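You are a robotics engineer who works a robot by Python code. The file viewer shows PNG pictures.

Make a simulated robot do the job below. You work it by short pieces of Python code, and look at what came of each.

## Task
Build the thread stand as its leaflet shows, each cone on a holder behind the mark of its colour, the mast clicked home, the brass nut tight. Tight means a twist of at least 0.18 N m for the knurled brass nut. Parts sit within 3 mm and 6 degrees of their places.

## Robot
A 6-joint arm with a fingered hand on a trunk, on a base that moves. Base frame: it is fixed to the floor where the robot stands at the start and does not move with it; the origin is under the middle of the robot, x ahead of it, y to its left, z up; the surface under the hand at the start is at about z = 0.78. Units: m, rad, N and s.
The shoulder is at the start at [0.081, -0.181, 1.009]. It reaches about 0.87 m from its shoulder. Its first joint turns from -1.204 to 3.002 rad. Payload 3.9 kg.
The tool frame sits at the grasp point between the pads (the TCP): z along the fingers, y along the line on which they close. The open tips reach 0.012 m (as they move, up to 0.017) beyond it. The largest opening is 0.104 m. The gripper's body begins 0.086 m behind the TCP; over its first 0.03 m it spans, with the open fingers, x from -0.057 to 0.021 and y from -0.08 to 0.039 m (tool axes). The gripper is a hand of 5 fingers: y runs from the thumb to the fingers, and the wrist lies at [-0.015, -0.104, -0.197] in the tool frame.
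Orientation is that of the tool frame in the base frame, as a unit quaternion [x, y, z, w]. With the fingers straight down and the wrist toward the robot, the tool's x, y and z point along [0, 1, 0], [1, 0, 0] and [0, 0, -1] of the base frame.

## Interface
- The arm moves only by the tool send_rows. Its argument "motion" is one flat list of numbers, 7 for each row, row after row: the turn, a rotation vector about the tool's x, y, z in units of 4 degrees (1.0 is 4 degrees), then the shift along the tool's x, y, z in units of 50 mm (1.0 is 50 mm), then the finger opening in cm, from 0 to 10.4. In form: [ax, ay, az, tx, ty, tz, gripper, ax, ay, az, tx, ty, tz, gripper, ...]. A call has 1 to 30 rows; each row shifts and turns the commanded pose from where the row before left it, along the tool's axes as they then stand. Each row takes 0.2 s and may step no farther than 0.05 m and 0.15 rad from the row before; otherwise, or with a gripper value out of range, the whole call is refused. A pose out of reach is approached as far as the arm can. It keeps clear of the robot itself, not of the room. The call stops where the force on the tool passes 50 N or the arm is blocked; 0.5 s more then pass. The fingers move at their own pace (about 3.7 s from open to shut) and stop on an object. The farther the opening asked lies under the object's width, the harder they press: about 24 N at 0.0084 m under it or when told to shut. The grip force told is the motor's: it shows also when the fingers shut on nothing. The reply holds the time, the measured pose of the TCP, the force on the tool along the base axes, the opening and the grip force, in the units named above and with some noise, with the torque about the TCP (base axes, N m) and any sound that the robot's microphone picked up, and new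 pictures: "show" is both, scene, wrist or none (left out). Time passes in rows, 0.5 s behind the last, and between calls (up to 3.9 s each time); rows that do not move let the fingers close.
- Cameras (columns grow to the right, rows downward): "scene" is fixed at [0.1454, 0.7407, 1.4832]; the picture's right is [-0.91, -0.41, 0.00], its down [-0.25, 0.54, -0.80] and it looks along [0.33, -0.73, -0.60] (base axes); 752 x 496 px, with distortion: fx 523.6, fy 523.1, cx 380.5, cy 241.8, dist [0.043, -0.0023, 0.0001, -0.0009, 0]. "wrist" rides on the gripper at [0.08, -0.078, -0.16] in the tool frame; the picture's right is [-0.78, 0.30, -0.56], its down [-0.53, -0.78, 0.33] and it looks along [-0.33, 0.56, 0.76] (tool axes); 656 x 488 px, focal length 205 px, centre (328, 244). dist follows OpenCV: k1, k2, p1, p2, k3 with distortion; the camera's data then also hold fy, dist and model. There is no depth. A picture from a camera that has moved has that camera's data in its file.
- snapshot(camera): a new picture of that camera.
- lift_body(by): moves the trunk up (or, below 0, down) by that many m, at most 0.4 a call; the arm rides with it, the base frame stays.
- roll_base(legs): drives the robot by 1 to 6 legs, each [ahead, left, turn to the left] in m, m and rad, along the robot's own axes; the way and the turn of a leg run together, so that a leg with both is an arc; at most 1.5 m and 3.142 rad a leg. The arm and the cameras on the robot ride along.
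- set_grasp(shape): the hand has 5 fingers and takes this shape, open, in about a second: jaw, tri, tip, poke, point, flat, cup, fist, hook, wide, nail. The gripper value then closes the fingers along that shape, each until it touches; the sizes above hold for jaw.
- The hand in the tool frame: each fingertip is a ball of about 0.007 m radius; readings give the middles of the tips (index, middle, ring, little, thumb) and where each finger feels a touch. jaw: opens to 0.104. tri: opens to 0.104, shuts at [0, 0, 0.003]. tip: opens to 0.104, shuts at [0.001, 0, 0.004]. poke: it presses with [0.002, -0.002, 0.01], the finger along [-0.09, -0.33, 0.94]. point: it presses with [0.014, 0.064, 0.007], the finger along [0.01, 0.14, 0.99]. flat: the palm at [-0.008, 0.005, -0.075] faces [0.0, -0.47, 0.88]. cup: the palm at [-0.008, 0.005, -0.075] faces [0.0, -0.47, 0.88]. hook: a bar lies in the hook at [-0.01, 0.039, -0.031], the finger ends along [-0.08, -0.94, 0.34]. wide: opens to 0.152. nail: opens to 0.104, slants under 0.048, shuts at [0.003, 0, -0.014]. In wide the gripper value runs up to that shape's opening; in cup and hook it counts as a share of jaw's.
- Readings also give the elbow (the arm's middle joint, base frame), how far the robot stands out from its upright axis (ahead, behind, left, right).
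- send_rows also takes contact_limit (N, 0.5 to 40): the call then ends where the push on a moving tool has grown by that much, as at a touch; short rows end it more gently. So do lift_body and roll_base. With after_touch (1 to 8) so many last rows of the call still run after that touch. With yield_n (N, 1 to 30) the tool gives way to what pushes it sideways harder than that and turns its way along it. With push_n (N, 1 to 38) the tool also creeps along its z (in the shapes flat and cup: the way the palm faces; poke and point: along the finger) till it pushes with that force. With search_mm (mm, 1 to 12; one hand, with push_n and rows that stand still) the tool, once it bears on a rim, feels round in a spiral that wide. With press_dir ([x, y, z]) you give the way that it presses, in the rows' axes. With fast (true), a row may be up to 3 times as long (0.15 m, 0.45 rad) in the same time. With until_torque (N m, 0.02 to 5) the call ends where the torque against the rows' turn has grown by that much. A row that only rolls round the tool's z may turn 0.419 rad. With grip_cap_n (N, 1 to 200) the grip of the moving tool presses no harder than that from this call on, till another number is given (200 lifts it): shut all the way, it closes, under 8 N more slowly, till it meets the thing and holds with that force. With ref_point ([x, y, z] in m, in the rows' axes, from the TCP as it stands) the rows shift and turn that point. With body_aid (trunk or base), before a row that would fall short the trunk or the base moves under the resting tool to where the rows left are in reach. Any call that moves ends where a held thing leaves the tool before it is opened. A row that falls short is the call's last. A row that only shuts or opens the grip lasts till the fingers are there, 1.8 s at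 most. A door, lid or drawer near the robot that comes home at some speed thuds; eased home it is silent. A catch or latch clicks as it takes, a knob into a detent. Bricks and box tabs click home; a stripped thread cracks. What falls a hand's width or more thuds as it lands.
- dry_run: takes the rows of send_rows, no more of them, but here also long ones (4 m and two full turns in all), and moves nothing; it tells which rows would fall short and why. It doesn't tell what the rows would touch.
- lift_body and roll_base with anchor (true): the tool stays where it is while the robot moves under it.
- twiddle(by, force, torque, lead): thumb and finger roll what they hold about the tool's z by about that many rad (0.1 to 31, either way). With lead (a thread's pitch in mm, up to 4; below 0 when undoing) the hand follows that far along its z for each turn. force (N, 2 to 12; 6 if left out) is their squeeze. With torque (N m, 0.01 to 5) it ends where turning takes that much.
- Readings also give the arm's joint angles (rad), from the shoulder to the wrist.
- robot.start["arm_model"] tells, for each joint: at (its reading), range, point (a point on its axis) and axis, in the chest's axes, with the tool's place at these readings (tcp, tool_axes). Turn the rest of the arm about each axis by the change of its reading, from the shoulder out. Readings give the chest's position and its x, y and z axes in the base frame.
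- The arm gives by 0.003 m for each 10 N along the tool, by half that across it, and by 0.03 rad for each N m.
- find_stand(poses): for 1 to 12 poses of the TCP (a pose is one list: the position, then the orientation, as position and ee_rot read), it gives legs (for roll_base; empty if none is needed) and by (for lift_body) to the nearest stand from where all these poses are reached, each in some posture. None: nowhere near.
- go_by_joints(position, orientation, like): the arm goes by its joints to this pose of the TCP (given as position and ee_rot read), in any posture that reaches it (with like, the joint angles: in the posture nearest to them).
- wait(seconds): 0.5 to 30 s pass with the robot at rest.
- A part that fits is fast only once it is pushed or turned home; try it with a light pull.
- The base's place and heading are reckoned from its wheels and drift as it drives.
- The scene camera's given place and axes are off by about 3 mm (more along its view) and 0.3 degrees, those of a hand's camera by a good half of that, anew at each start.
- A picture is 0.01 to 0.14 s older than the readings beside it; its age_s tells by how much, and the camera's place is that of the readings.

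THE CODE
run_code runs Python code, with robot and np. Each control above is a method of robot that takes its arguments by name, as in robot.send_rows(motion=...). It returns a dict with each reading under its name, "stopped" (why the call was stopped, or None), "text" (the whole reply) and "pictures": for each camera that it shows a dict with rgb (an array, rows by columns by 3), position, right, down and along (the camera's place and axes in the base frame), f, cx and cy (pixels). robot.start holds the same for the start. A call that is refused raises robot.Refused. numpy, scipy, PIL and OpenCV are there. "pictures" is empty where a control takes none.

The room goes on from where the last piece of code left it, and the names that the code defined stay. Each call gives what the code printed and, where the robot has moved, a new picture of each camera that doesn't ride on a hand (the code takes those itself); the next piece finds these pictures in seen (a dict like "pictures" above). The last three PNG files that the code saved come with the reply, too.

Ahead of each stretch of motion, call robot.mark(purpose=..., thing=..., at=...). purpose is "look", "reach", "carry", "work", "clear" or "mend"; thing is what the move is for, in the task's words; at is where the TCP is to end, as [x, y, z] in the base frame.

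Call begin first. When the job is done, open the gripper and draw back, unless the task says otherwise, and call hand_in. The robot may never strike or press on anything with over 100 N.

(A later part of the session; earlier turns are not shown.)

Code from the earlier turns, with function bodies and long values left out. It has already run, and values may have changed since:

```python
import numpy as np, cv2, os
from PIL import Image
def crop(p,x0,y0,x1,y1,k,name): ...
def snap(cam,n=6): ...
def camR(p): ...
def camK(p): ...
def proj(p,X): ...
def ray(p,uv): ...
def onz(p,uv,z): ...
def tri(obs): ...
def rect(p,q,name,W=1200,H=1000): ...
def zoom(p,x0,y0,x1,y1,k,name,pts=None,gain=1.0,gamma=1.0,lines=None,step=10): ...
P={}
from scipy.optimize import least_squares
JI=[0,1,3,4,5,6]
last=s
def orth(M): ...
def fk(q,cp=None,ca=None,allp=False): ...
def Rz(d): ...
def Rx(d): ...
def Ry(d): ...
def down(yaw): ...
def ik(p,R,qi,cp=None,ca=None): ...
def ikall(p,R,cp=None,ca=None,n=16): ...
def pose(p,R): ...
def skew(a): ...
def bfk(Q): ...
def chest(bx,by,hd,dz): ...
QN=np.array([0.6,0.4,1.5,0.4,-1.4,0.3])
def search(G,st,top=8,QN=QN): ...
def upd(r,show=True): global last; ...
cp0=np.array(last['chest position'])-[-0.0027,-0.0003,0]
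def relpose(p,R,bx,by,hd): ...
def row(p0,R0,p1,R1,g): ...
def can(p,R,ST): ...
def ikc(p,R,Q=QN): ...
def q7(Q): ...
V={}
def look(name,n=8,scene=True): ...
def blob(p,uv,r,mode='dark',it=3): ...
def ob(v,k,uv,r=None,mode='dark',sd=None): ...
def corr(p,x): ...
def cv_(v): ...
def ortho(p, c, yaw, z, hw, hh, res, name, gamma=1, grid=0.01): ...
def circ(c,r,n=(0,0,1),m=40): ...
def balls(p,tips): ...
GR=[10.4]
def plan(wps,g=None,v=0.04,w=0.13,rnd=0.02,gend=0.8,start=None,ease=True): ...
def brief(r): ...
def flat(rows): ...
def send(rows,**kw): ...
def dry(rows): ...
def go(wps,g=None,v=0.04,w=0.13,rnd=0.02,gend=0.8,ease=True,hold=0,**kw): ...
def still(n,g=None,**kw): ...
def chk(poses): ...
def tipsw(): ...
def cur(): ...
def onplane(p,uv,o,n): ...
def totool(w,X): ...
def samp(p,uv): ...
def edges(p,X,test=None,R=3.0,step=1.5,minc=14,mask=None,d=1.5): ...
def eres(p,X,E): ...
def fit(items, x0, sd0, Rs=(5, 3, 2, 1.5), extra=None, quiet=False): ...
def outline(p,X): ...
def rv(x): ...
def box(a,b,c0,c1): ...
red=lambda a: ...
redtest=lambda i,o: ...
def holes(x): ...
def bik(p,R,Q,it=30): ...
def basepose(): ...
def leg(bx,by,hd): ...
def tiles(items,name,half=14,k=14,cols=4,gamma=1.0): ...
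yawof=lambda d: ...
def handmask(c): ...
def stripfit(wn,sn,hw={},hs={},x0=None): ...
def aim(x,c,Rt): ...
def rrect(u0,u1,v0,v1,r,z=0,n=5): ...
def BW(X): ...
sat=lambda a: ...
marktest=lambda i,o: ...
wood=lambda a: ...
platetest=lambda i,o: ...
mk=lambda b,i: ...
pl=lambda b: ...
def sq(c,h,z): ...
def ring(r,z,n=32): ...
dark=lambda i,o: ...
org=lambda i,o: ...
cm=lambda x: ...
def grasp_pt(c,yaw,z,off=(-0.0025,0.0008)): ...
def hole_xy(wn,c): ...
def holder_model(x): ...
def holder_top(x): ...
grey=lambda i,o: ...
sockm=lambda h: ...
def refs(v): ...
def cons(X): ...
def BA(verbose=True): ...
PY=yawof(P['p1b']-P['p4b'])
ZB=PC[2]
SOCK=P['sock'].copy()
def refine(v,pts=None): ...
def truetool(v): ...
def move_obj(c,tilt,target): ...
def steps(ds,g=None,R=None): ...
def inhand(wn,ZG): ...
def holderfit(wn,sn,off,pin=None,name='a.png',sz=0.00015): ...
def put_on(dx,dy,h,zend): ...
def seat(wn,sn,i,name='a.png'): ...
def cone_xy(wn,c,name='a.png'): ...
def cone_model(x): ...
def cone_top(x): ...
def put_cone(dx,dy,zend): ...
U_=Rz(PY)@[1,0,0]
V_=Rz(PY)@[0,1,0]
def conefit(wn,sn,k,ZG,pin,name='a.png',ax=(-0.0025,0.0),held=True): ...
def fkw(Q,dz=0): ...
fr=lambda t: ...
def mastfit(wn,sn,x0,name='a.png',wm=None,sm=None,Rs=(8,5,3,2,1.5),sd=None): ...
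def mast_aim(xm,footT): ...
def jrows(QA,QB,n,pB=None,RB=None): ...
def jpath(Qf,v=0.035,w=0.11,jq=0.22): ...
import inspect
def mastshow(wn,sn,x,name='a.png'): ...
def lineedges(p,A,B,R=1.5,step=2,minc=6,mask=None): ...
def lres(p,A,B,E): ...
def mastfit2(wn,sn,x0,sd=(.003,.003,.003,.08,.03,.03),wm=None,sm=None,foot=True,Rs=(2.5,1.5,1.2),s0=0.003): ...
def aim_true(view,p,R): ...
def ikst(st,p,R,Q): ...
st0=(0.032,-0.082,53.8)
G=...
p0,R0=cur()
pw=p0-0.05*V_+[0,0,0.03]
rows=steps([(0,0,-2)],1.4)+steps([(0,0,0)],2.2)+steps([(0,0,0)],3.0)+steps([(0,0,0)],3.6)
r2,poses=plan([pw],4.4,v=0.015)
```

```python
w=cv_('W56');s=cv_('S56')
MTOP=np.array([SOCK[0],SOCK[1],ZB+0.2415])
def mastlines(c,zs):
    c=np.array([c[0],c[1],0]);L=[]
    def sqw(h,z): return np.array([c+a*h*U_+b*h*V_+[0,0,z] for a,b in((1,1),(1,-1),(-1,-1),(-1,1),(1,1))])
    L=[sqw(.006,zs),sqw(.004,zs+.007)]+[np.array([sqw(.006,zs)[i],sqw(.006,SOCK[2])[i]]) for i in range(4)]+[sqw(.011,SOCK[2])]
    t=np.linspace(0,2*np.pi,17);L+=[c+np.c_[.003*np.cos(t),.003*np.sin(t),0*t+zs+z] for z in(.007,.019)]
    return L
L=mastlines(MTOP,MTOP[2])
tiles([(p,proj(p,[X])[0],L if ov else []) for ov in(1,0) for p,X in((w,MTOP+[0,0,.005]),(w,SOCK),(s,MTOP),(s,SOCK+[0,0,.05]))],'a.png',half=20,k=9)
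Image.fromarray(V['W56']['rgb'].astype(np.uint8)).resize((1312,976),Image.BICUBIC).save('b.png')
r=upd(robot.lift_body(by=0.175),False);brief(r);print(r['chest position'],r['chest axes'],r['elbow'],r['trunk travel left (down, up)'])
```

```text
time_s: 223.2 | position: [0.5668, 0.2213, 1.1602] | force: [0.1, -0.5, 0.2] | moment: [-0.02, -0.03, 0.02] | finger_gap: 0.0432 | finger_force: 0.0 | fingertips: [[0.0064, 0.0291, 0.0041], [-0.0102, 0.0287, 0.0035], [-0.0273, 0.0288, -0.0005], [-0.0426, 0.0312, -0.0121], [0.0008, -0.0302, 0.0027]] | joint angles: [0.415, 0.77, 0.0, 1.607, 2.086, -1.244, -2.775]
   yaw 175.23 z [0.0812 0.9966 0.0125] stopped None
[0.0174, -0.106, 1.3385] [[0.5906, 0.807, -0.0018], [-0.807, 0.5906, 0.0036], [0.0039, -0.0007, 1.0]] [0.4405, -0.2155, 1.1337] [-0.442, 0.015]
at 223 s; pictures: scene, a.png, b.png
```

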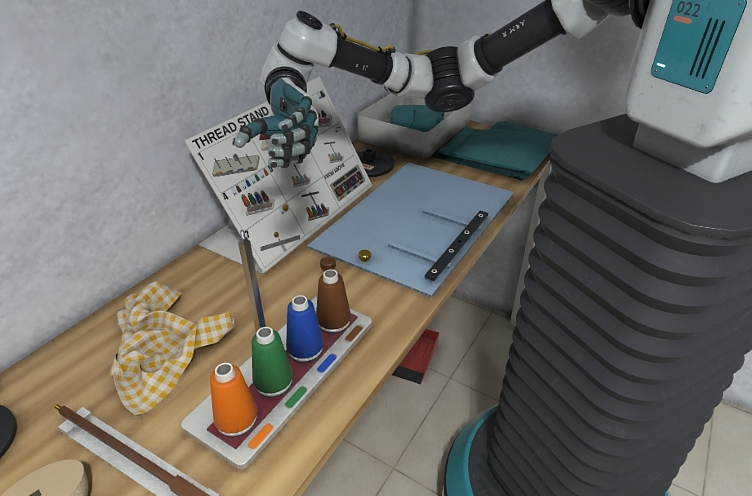

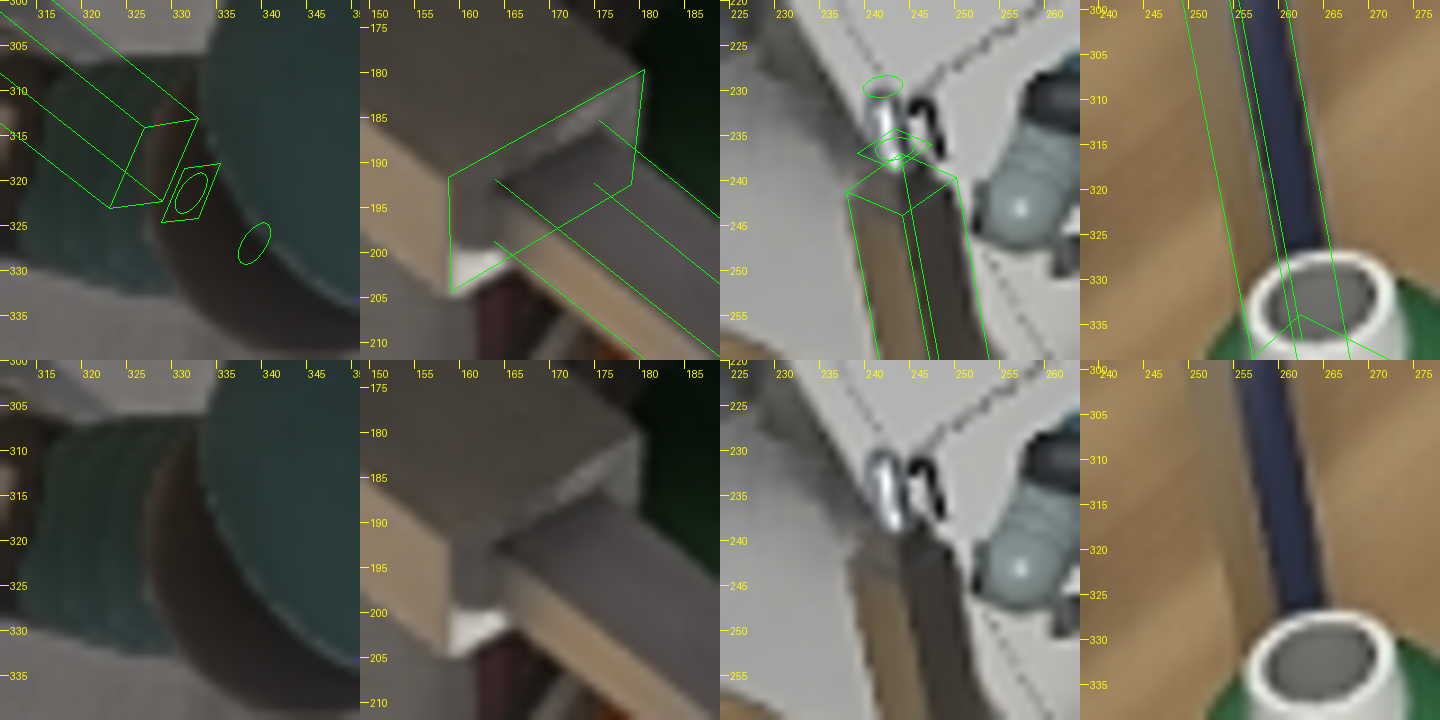

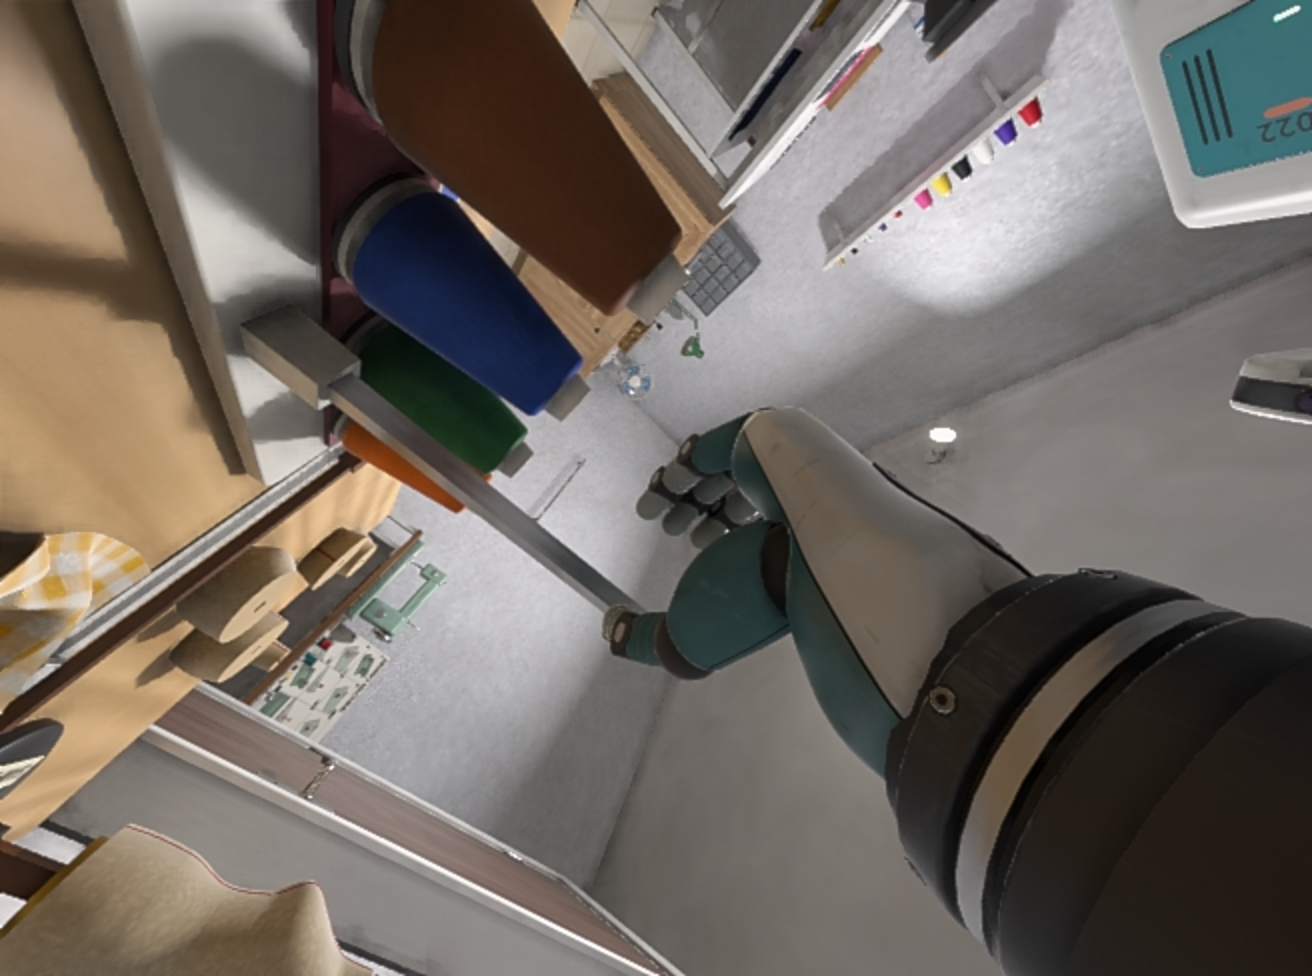

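```python
W,S=look('57',10);refine('W57')
w=cv_('W57');s=cv_('S57')
MTOP[2]=1.035
L=mastlines(MTOP,MTOP[2])
tiles([(p,proj(p,[X])[0],L if ov else []) for ov in(1,0) for p,X in((w,MTOP+[0,0,.005]),(w,SOCK),(s,MTOP),(s,SOCK+[0,0,.05]))],'a.png',half=16,k=12)
Image.fromarray(V['W57']['rgb'].astype(np.uint8)).resize((1312,976),Image.BICUBIC).save('b.png')
zoom(s,180,70,385,280,6,'c.png')
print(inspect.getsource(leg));print(basepose(),last['robot x, y, heading'],leg(-0.06,-0.05,44))
```

```text
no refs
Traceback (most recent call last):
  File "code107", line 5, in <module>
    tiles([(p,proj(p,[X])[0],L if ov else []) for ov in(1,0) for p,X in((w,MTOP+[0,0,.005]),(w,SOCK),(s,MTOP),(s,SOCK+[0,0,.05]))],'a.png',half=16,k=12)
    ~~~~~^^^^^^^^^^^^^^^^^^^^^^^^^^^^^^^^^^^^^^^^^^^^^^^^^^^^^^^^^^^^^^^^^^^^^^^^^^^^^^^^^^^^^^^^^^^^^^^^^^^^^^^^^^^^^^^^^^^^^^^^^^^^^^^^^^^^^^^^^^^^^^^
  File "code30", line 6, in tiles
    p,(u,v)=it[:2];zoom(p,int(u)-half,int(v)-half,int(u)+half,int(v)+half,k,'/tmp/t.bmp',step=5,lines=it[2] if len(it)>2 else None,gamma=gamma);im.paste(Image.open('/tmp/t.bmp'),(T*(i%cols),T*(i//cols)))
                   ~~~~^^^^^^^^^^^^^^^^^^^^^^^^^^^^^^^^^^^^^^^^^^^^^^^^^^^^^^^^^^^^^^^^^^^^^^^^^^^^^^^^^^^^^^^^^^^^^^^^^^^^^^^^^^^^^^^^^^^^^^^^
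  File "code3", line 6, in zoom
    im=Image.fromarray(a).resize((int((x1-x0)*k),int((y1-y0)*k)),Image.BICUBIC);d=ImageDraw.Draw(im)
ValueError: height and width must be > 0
at 223 s; pictures: none, as the robot has not moved
```

```python
tiles([(p,proj(p,[X])[0],L if ov else []) for p,X in((w,MTOP+[0,0,.005]),(s,MTOP)) for ov in(1,0)],'a.png',half=16,k=12)
Image.fromarray(V['W57']['rgb'].astype(np.uint8)).resize((1312,976),Image.BICUBIC).save('b.png')
zoom(s,180,70,385,280,6,'c.png')
print(basepose(),last['robot x, y, heading'],leg(-0.06,-0.05,44))
```

```text
(np.float64(0.030982070471804617), np.float64(-0.08049907135614601), np.float64(0.9390151501867131)) [0.0308, -0.0805, 0.939] [-0.03687007823257662, 0.08871874999346249, -0.17107027930920815]
at 223 s; pictures: a.png, b.png, c.png
```

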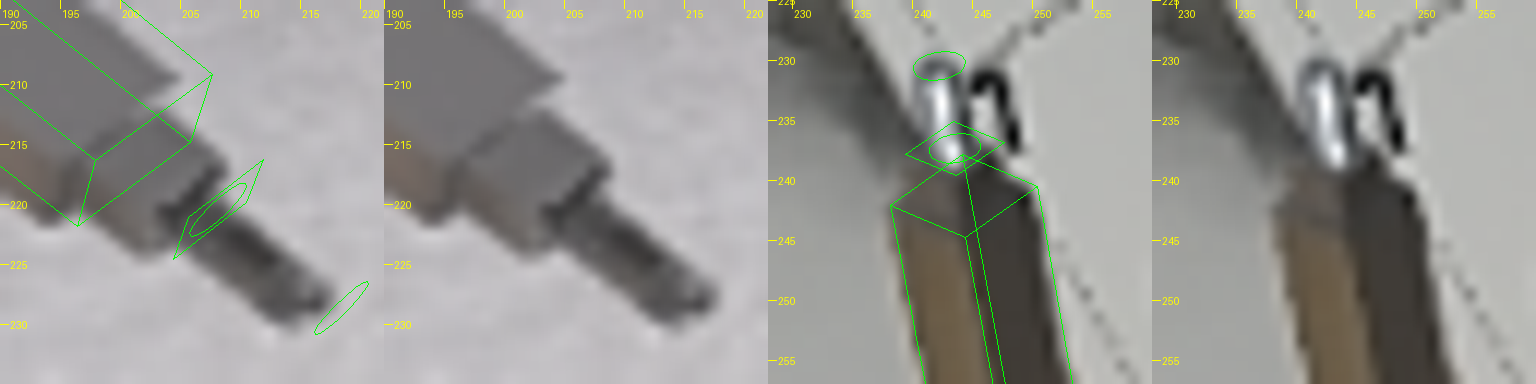

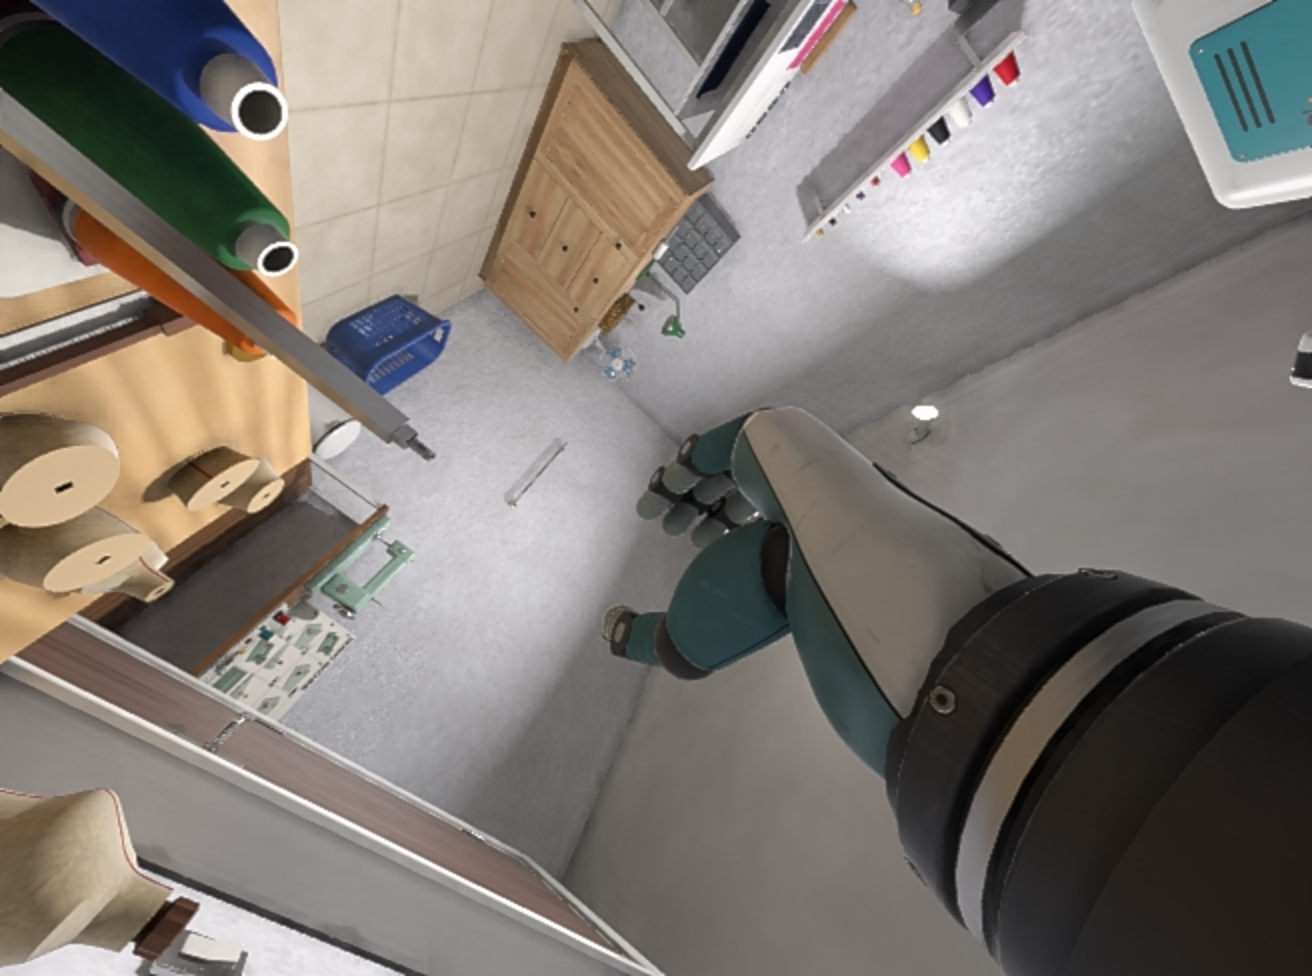

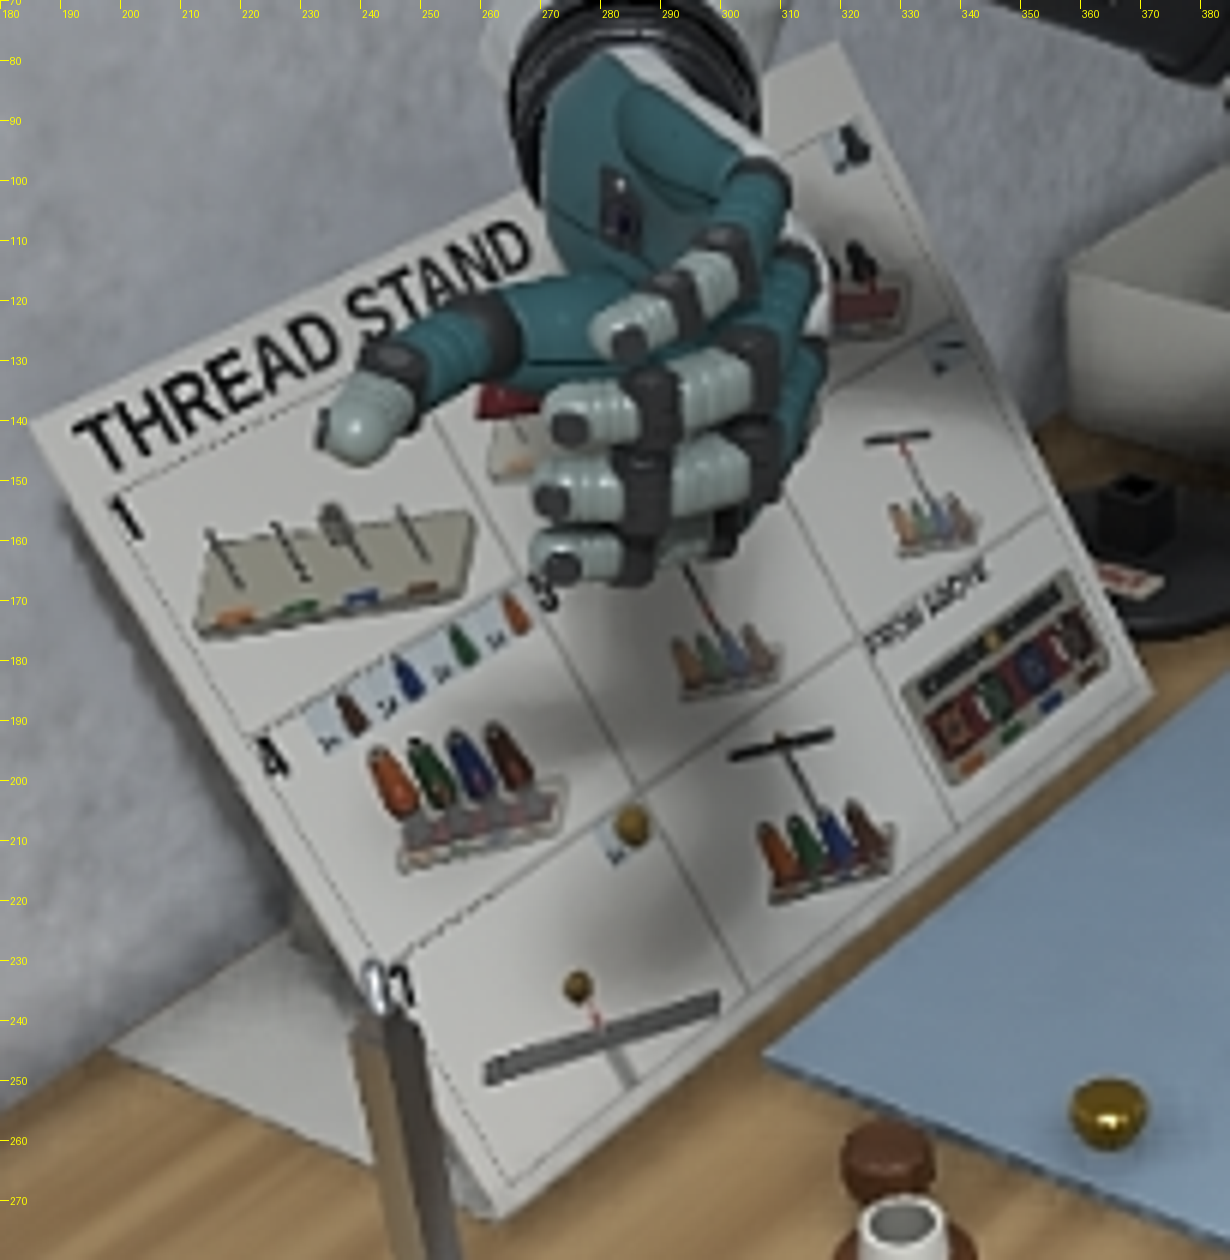

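```python
robot.mark(purpose="reach",thing="guide bar",at=[0.370,-0.170,0.802])
r=upd(robot.roll_base(legs=[leg(-0.06,-0.05,44)]),False);brief(r);print(basepose())
Q0=np.array(last['joint angles'])[JI]
pa=np.array([0.372,-0.165,0.87]);Q1,e,sv,mg=ikc(pa,down(-7.1));print(Q1,e,sv,mg)
HP=np.array([[0,0,0.015],[0.024,0.04,0.01],[-0.058,0.04,0.01],[0,-0.045,0.01],[0.08,-0.078,-0.16],[-0.015,-0.104,-0.197]])
Qf=lambda t:Q0+(Q1-Q0)*t
for t in np.linspace(0,1,11):
    p,R,Pp=fkw(Qf(t));X=p[0]+HP@R[0].T;print(round(t,1),np.round(p[0],3),np.round(R[0][:,2],2),'minz %.3f'%X[:,2].min(),np.round(Pp[0][2],2),np.round(Pp[0][4],2))
rows,poses,sv=jpath(Qf);print(len(rows),np.round(sv,3))
```

```text
time_s: 225.1 | position: [0.5187, 0.1551, 1.1603] | force: [-0.7, 0.2, 0.2] | moment: [0.03, 0.0, -0.03] | finger_gap: 0.0432 | finger_force: 0.1 | fingertips: [[0.0064, 0.0291, 0.0041], [-0.0102, 0.0287, 0.0035], [-0.0273, 0.0288, -0.0005], [-0.0426, 0.0312, -0.0121], [0.0008, -0.0302, 0.0027]] | joint angles: [0.417, 0.771, 0.0, 1.606, 2.089, -1.244, -2.775]
   yaw 165.41 z [0.2496 0.9682 0.0142] stopped None
(np.float64(-0.060405347700598994), np.float64(-0.05085991943964946), np.float64(0.7692750910357463))
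[-0.6829  0.4728  2.1898 -0.2611 -1.2355  1.3059] 2.911692974939611e-16 0.0672745225183223 0.3234237042181256
0.0 [0.516 0.156 1.163] [0.25 0.97 0.01] minz 1.095 [ 0.32 -0.25  1.14] [ 0.56 -0.06  1.19]
0.1 [0.508 0.136 1.071] [ 0.31  0.87 -0.37] minz 1.046 [ 0.3  -0.26  1.12] [ 0.55 -0.07  1.16]
0.2 [0.495 0.101 0.994] [ 0.33  0.66 -0.68] minz 0.974 [ 0.28 -0.28  1.1 ] [ 0.52 -0.08  1.13]
0.3 [0.477 0.058 0.934] [ 0.29  0.38 -0.88] minz 0.918 [ 0.26 -0.29  1.09] [ 0.5  -0.09  1.1 ]
0.4 [0.458 0.014 0.89 ] [ 0.2   0.11 -0.97] minz 0.876 [ 0.23 -0.3   1.08] [ 0.47 -0.1   1.08]
0.5 [ 0.437 -0.028  0.861] [ 0.09 -0.1  -0.99] minz 0.845 [ 0.2  -0.32  1.07] [ 0.44 -0.11  1.07]
0.6 [ 0.417 -0.065  0.844] [-0.03 -0.22 -0.97] minz 0.825 [ 0.17 -0.33  1.07] [ 0.41 -0.12  1.06]
0.7 [ 0.399 -0.096  0.837] [-0.13 -0.25 -0.96] minz 0.815 [ 0.15 -0.35  1.07] [ 0.37 -0.14  1.06]
0.8 [ 0.386 -0.123  0.838] [-0.17 -0.2  -0.96] minz 0.816 [ 0.12 -0.37  1.07] [ 0.34 -0.15  1.06]
0.9 [ 0.377 -0.146  0.849] [-0.12 -0.11 -0.99] minz 0.831 [ 0.09 -0.38  1.08] [ 0.3  -0.16  1.06]
1.0 [ 0.372 -0.165  0.87 ] [-0.  0. -1.] minz 0.855 [ 0.06 -0.4   1.09] [ 0.27 -0.17  1.07]
38 [0.086 0.086 0.087 0.088 0.089 0.09  0.091 0.092 0.093 0.095 0.096 0.096 0.096 0.095 0.094 0.092 0.091 0.09  0.089 0.088 0.087 0.086 0.085 0.085 0.083 0.082
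 0.081 0.08  0.079 0.078 0.077 0.075 0.074 0.073 0.071 0.07  0.068 0.068 0.067]
at 225 s; pictures: scene
```

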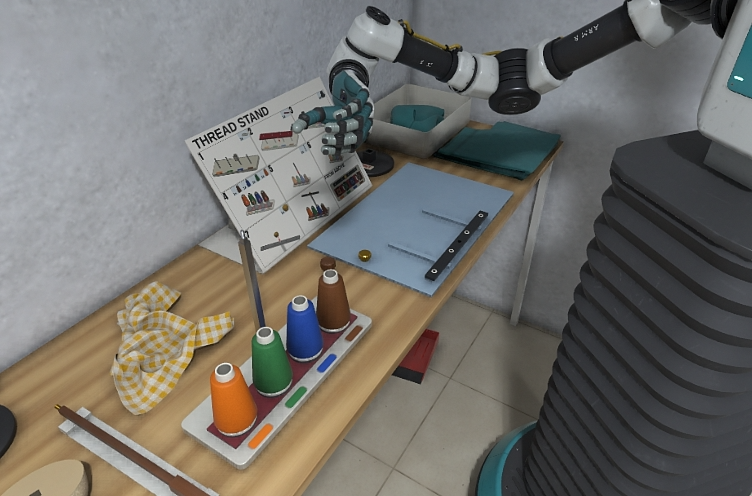

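```python
pA=fkw(Q0)[0][0];ts=np.linspace(0,1,21);Qs=[];q=Q0[:3].copy()
for t in ts:
    tgt=pA+(pa-pA)*t;wq=(Q0+(Q1-Q0)*t)[3:]
    q=least_squares(lambda a:fkw(np.r_[a,wq])[0][0]-tgt,q).x;Qs.append(np.r_[q,wq])
Qs=np.array(Qs);print(np.round(Qs[::2],2))
from scipy.interpolate import CubicSpline
cs=CubicSpline(ts,Qs)
rows,poses,sv=jpath(lambda t:cs(t),v=0.04,w=0.143,jq=0.25);print(len(rows),np.round(sv,3),max(np.linalg.norm(r_[:3]) for r_ in rows)*np.radians(4))
print(dry(rows[:30]))
```

```text
[[ 0.42  0.77  1.61  2.09 -1.24 -2.78]
 [ 0.33  0.87  1.83  1.85 -1.24 -2.37]
 [ 0.22  0.93  2.01  1.62 -1.24 -1.96]
 [ 0.11  0.96  2.16  1.38 -1.24 -1.55]
 [-0.02  0.96  2.26  1.15 -1.24 -1.14]
 [-0.16  0.94  2.32  0.91 -1.24 -0.73]
 [-0.29  0.9   2.35  0.68 -1.24 -0.33]
 [-0.42  0.84  2.35  0.44 -1.24  0.08]
 [-0.53  0.75  2.32  0.21 -1.24  0.49]
 [-0.62  0.62  2.27 -0.03 -1.24  0.9 ]
 [-0.68  0.47  2.19 -0.26 -1.24  1.31]]
30 [0.086 0.086 0.086 0.083 0.078 0.071 0.064 0.058 0.052 0.048 0.044 0.04  0.038 0.036 0.034 0.033 0.032 0.032 0.032 0.032 0.033 0.035 0.037 0.039 0.042 0.046
 0.05  0.056 0.062 0.066 0.067] 0.13878776637398202
every row is in reach
at 225 s; pictures: scene
```

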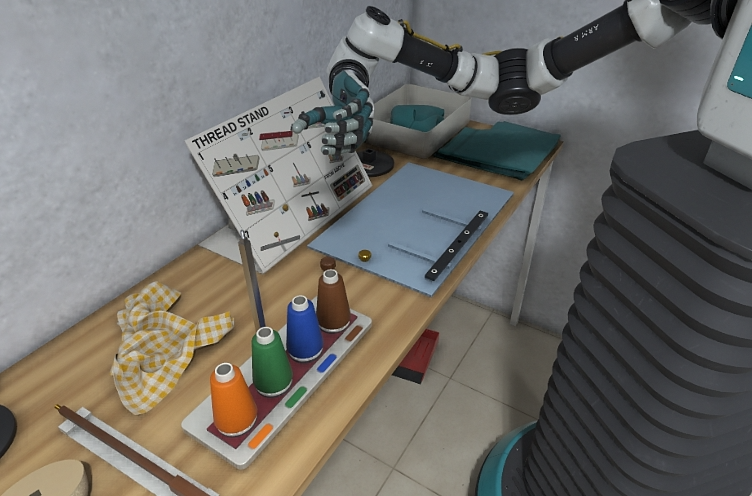

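```python
Qb=lambda t:0.45*cs(t)+0.55*(Q0+(Q1-Q0)*t)
rows,poses,sv=jpath(Qb,v=0.04,w=0.147,jq=0.25);print(len(rows),np.round(sv.min(),3),max(np.linalg.norm(r_[:3]) for r_ in rows)*np.radians(4))
print(np.round([p for p,_ in poses][::3],3))
t=dry(rows[:30]);print(t)
if len(rows)<=30 and sv.min()>0.055 and 'every row' in t:
    r=send(rows);W,S=look('58',10)
    Image.fromarray(V['W58']['rgb'].astype(np.uint8)).resize((1312,976),Image.BICUBIC).save('b.png')
```

```text
29 0.058 0.143264735391276
[[ 0.517  0.152  1.152]
 [ 0.508  0.124  1.088]
 [ 0.497  0.084  1.03 ]
 [ 0.482  0.04   0.983]
 [ 0.463 -0.004  0.945]
 [ 0.442 -0.045  0.917]
 [ 0.421 -0.081  0.895]
 [ 0.401 -0.113  0.88 ]
 [ 0.384 -0.14   0.872]
 [ 0.373 -0.163  0.87 ]]
every row is in reach
time_s: 231.4 | position: [0.3707, -0.1666, 0.8712] | force: [0.2, 0.8, -0.1] | moment: [0.0, 0.03, -0.02] | finger_gap: 0.0432 | finger_force: 0.0 | fingertips: [[0.0064, 0.0291, 0.0041], [-0.0102, 0.0287, 0.0035], [-0.0273, 0.0288, -0.0005], [-0.0426, 0.0312, -0.0121], [0.0008, -0.0302, 0.0027]] | joint angles: [-0.689, 0.48, 0.0, 2.201, -0.26, -1.241, 1.314] | joints allow a turn about the tool's z of: [1.047, -0.524]
   yaw -7.13 z [ 0.0004  0.0056 -1.    ] stopped None
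at 231 s; pictures: scene, b.png
```

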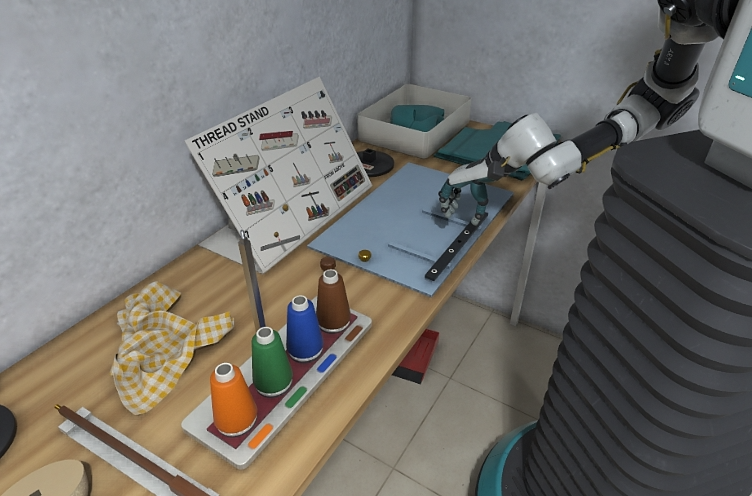

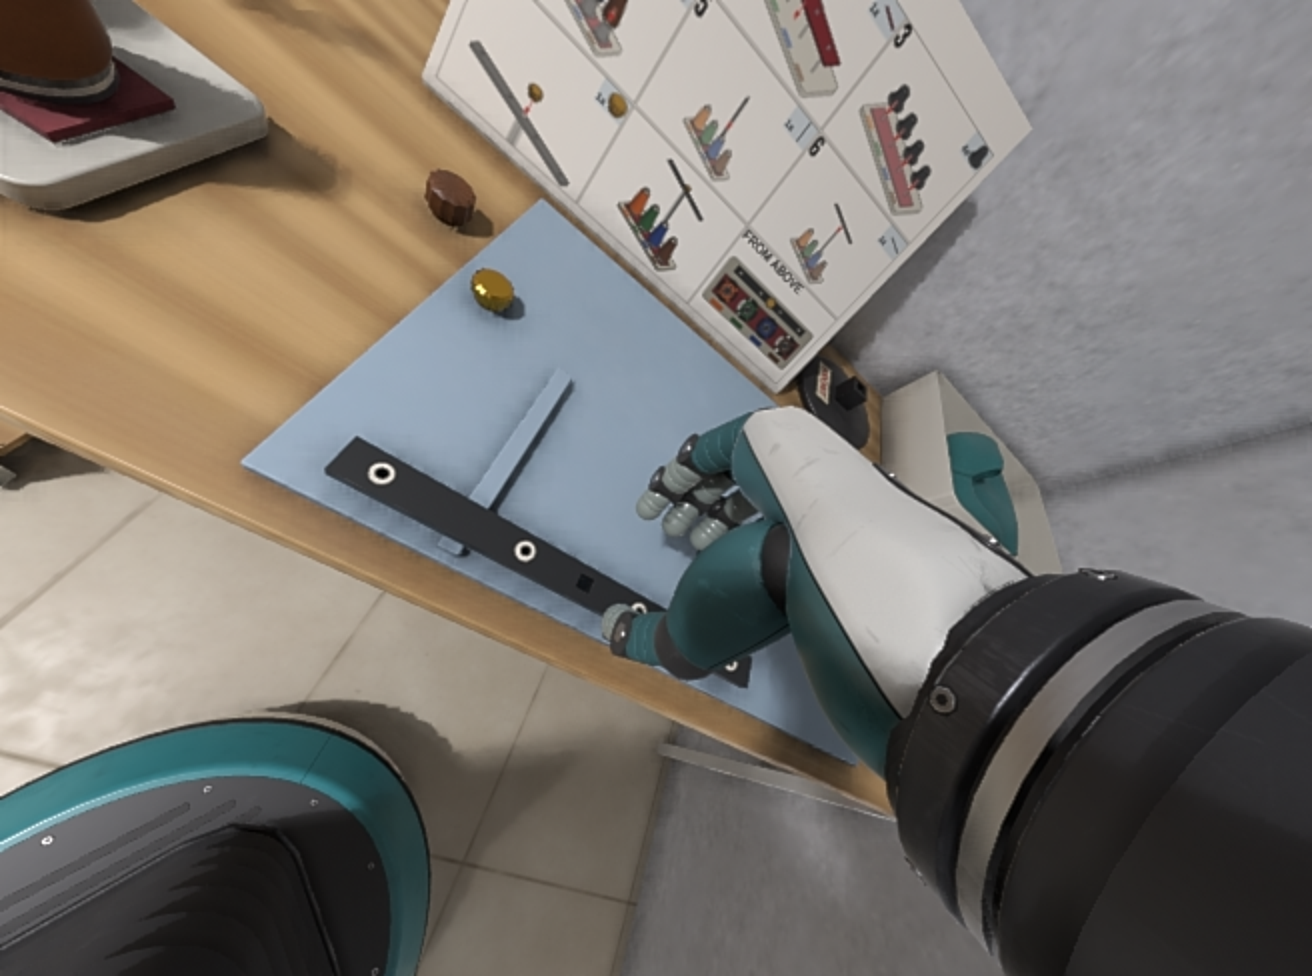

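```python
w=cv_('W58');s=cv_('S58')
BC=(P['e1']+P['e2']+P['e3']+P['e4'])/4;BY=np.degrees(np.arctan2(*(P['e1']-P['e4'])[[1,0]]))-90;print(BC,BY)
tt=np.linspace(0,2*np.pi,25)
def barlines(c,R,hw=0.0105,hl=0.14,th=0.0075,hh=0.0043):
    q=lambda a,b,z:np.array([[a,b,z],[a,-b,z],[-a,-b,z],[-a,b,z],[a,b,z]])
    L=[q(hw,hl,0),q(hw,hl,-th),q(hh,hh,0)]+[np.c_[.005*np.cos(tt),y+.005*np.sin(tt),0*tt] for y in(.12,.04,-.04,-.12)]
    return [c+l@R.T for l in L]
L=barlines(BC,Rz(BY))
tiles([(p,proj(p,[X])[0],L if ov else []) for ov in(1,0) for p,X in((w,P['e1']+[0,.006,0]),(w,P['e2']),(w,BC),(s,BC))],'a.png',half=21,k=9,gamma=0.7)
```

```text
[ 0.3702 -0.1667  0.8023] -7.073197912255509
at 231 s; pictures: a.png
```

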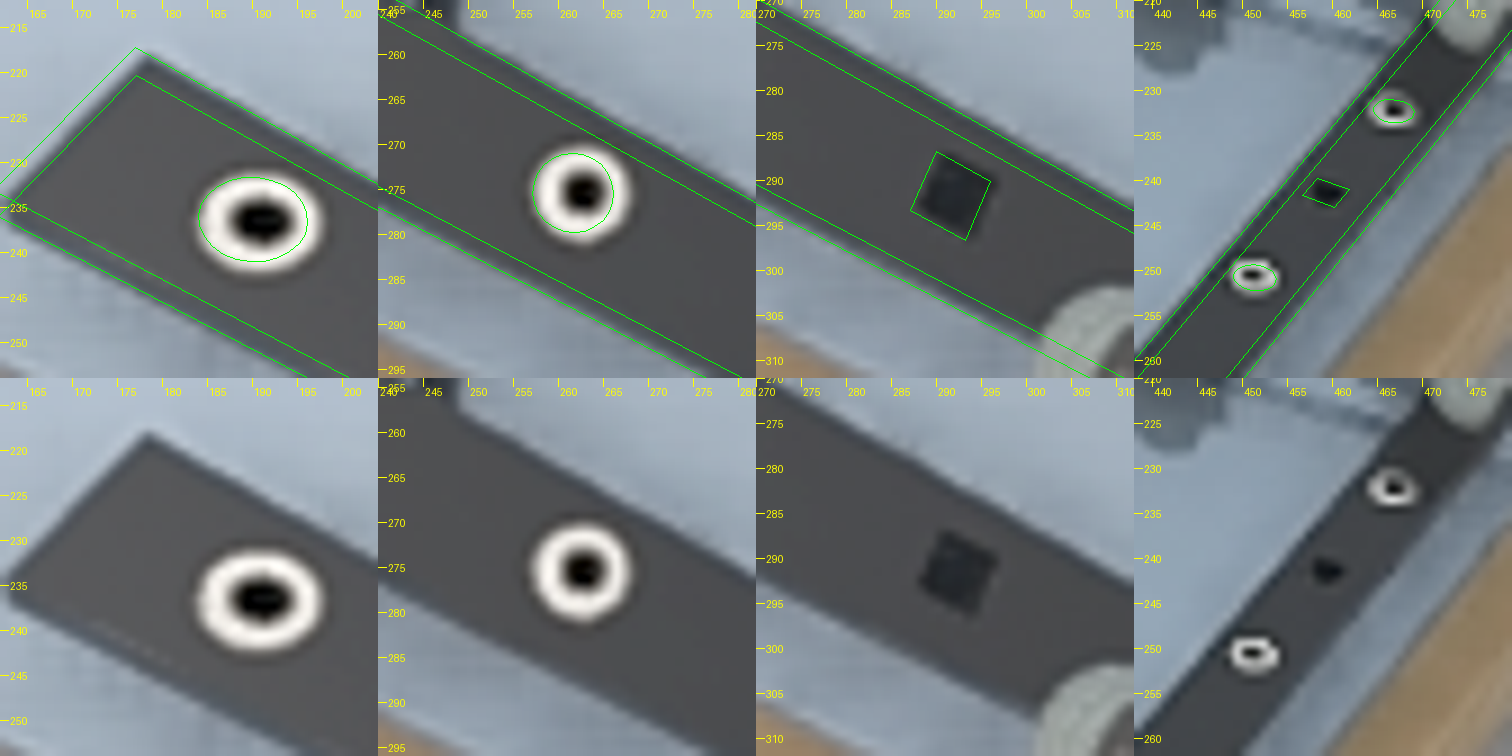

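```python
e1=onz(w,blob(w,proj(w,[P['e1']])[0],8.5,'bright'),0.8023);e2=onz(w,blob(w,proj(w,[P['e2']])[0],7.5,'bright'),0.8023);h0=onz(w,blob(w,proj(w,[BC])[0],6,'dark'),0.8021)
print(e1-P['e1'],e2-P['e2'],h0-BC)
pg,Rg=grasp_pt(h0,BY,0.8022,off=(0.003,0.0));print(pg)
robot.mark(purpose="reach",thing="guide bar",at=[float(v) for v in pg])
r=upd(robot.set_grasp(shape='tri'),False);brief(r);GR[0]=min(10.4,r['finger_gap']*100)
```

```text
[-0.0003 -0.0006 -0.    ] [ 0.0002 -0.0009 -0.    ] [ 0.0005 -0.0009 -0.0002]
[ 0.3703 -0.1706  0.8022]
time_s: 232.3 | position: [0.3704, -0.1671, 0.8713] | force: [-0.3, 0.0, -0.2] | moment: [0.0, 0.0, 0.0] | finger_gap: 0.0985 | finger_force: 0.0 | fingertips: [[0.0088, 0.0582, 0.0031], [-0.0086, 0.0587, 0.0035], [-0.025, -0.0069, -0.0522], [-0.0365, -0.0091, -0.0573], [-0.0008, -0.0586, 0.0022]] | joint angles: [-0.691, 0.483, 0.0, 2.203, -0.26, -1.241, 1.314]
   yaw -6.97 z [ 0.0002  0.0028 -1.    ] stopped None
at 232 s; pictures: scene
```

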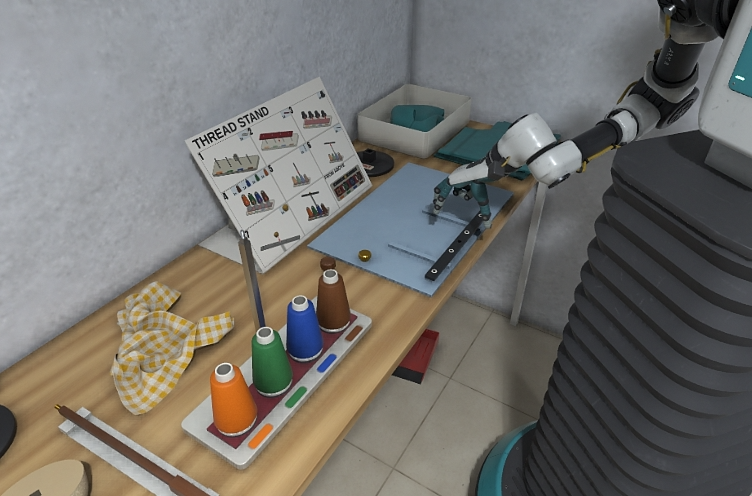

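```python
r=go([(pg,Rg)],g=3.4,v=0.007,gend=1.0,contact_limit=5)
W,S=look('59',8);w=cv_('W59');s=cv_('S59')
h1=onz(w,blob(w,proj(w,[BC])[0],8,'dark'),0.8021);e1=onz(w,blob(w,proj(w,[P['e1']])[0],12,'bright'),0.8023);e2=onz(w,blob(w,proj(w,[P['e2']])[0],10,'bright'),0.8023)
print(totool(W,h1),totool(W,e2),totool(W,e1),np.linalg.norm(e1-h1))
zoom(w,270,225,390,335,8,'a.png',lines=barlines(BC,Rz(BY)),gamma=0.8);zoom(s,425,205,495,275,12,'b.png')
```

```text
time_s: 236.6 | position: [0.3705, -0.1704, 0.8027] | force: [0.1, 0.0, -1.0] | moment: [0.0, 0.01, 0.01] | finger_gap: 0.0334 | finger_force: 0.0 | fingertips: [[0.0079, 0.0237, 0.004], [-0.009, 0.0236, 0.0037], [-0.0253, -0.0079, -0.0548], [-0.037, -0.008, -0.0614], [0.0, -0.0246, 0.003]] | joint angles: [-0.627, 0.344, 0.0, 1.957, -0.36, -1.042, 1.279] | joints allow a turn about the tool's z of: [1.396, -3.316]
   yaw -6.97 z [ 0.004  -0.0045 -1.    ] stopped None
[0.003  0.0012 0.0006] [ 0.0439 -0.0002  0.0002] [ 0.1245 -0.0006 -0.0001] 0.12147541336785693
at 237 s; pictures: scene, a.png, b.png
```

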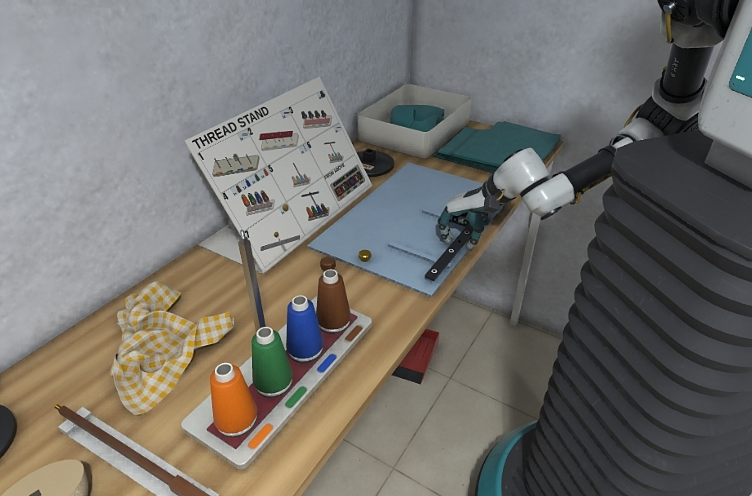

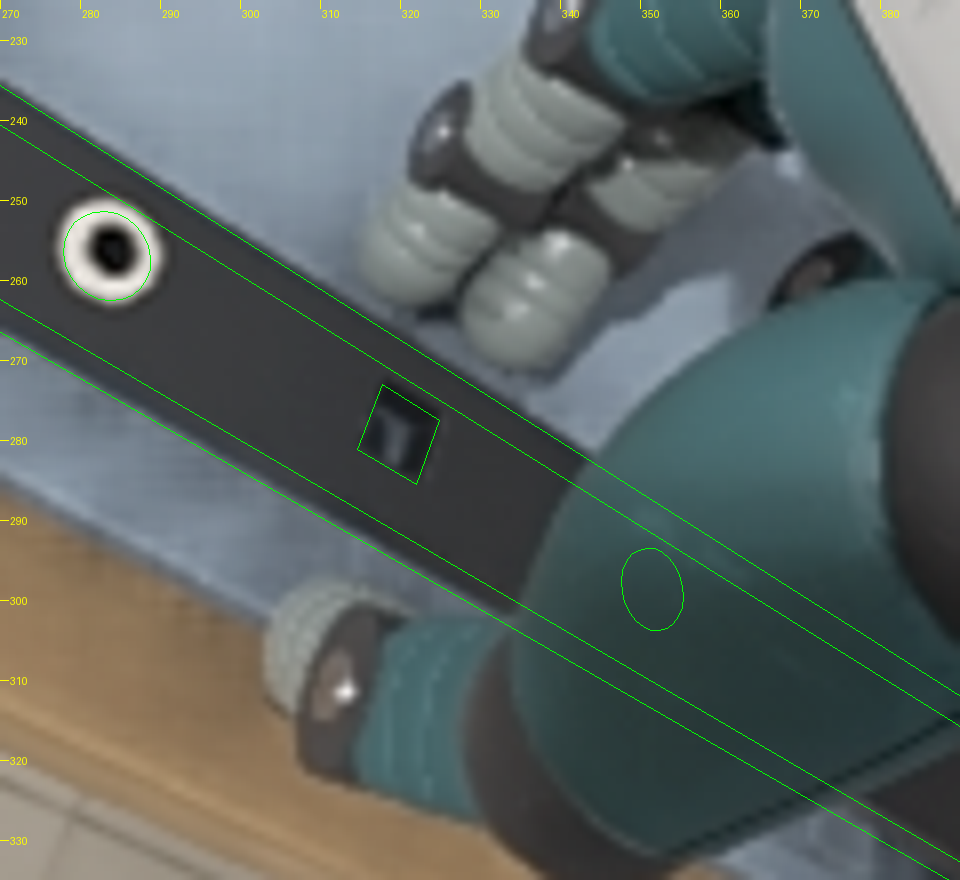

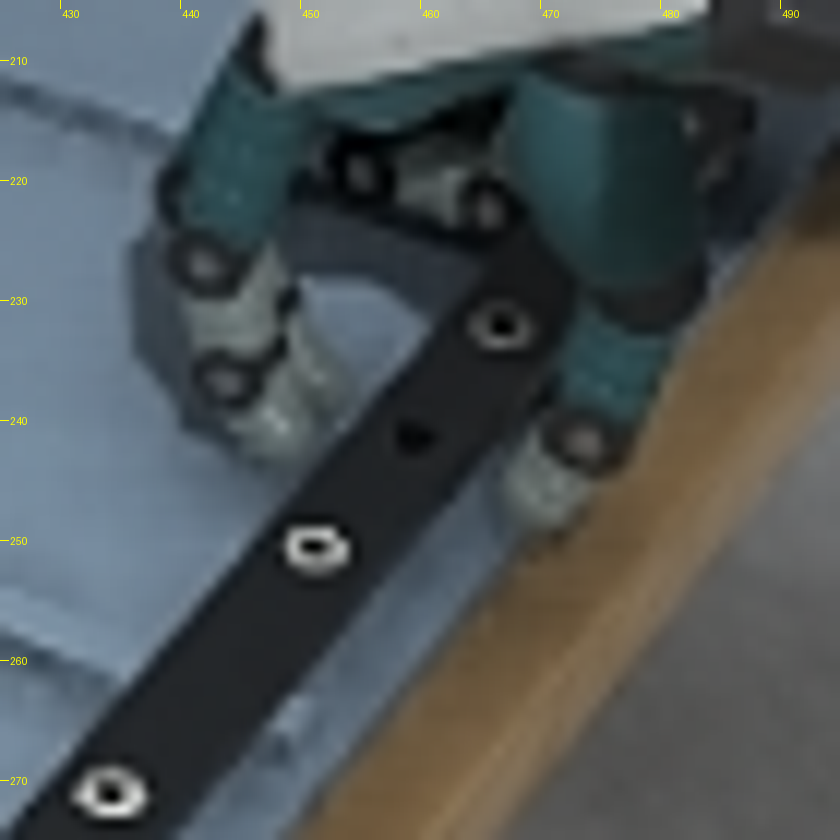

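```python
r=still(1,0.0,grip_cap_n=14)
W,S=look('60',8);w=cv_('W60');s=cv_('S60')
zoom(w,270,225,390,335,8,'a.png',lines=barlines(BC,Rz(BY)),gamma=0.8);zoom(s,420,205,495,285,11,'b.png',lines=barlines(BC,Rz(BY))[2:])
```

```text
time_s: 238.1 | position: [0.3714, -0.1693, 0.8018] | force: [0.0, 0.0, 0.4] | mean force: [0.02, 0.06, 0.29] | moment: [-0.04, -0.03, -0.01] | finger_gap: 0.0167 | finger_force: 15.0 | fingertips: [[0.0092, 0.0133, 0.0042], [-0.009, 0.0155, 0.0034], [-0.0254, -0.0073, -0.0617], [-0.0362, -0.0079, -0.0669], [0.0001, -0.0181, 0.0019]] | touch: [[0.0087, 0.0103, 0.0043], [-0.0095, 0.0094, 0.004], -, -, [0.0002, -0.0118, 0.0036]] | joint angles: [-0.625, 0.34, 0.0, 1.955, -0.361, -1.042, 1.278] | joints allow a turn about the tool's z of: [1.396, -3.316]
   yaw -6.97 z [ 0.004  -0.0045 -1.    ] stopped None
at 238 s; pictures: scene, a.png, b.png
```

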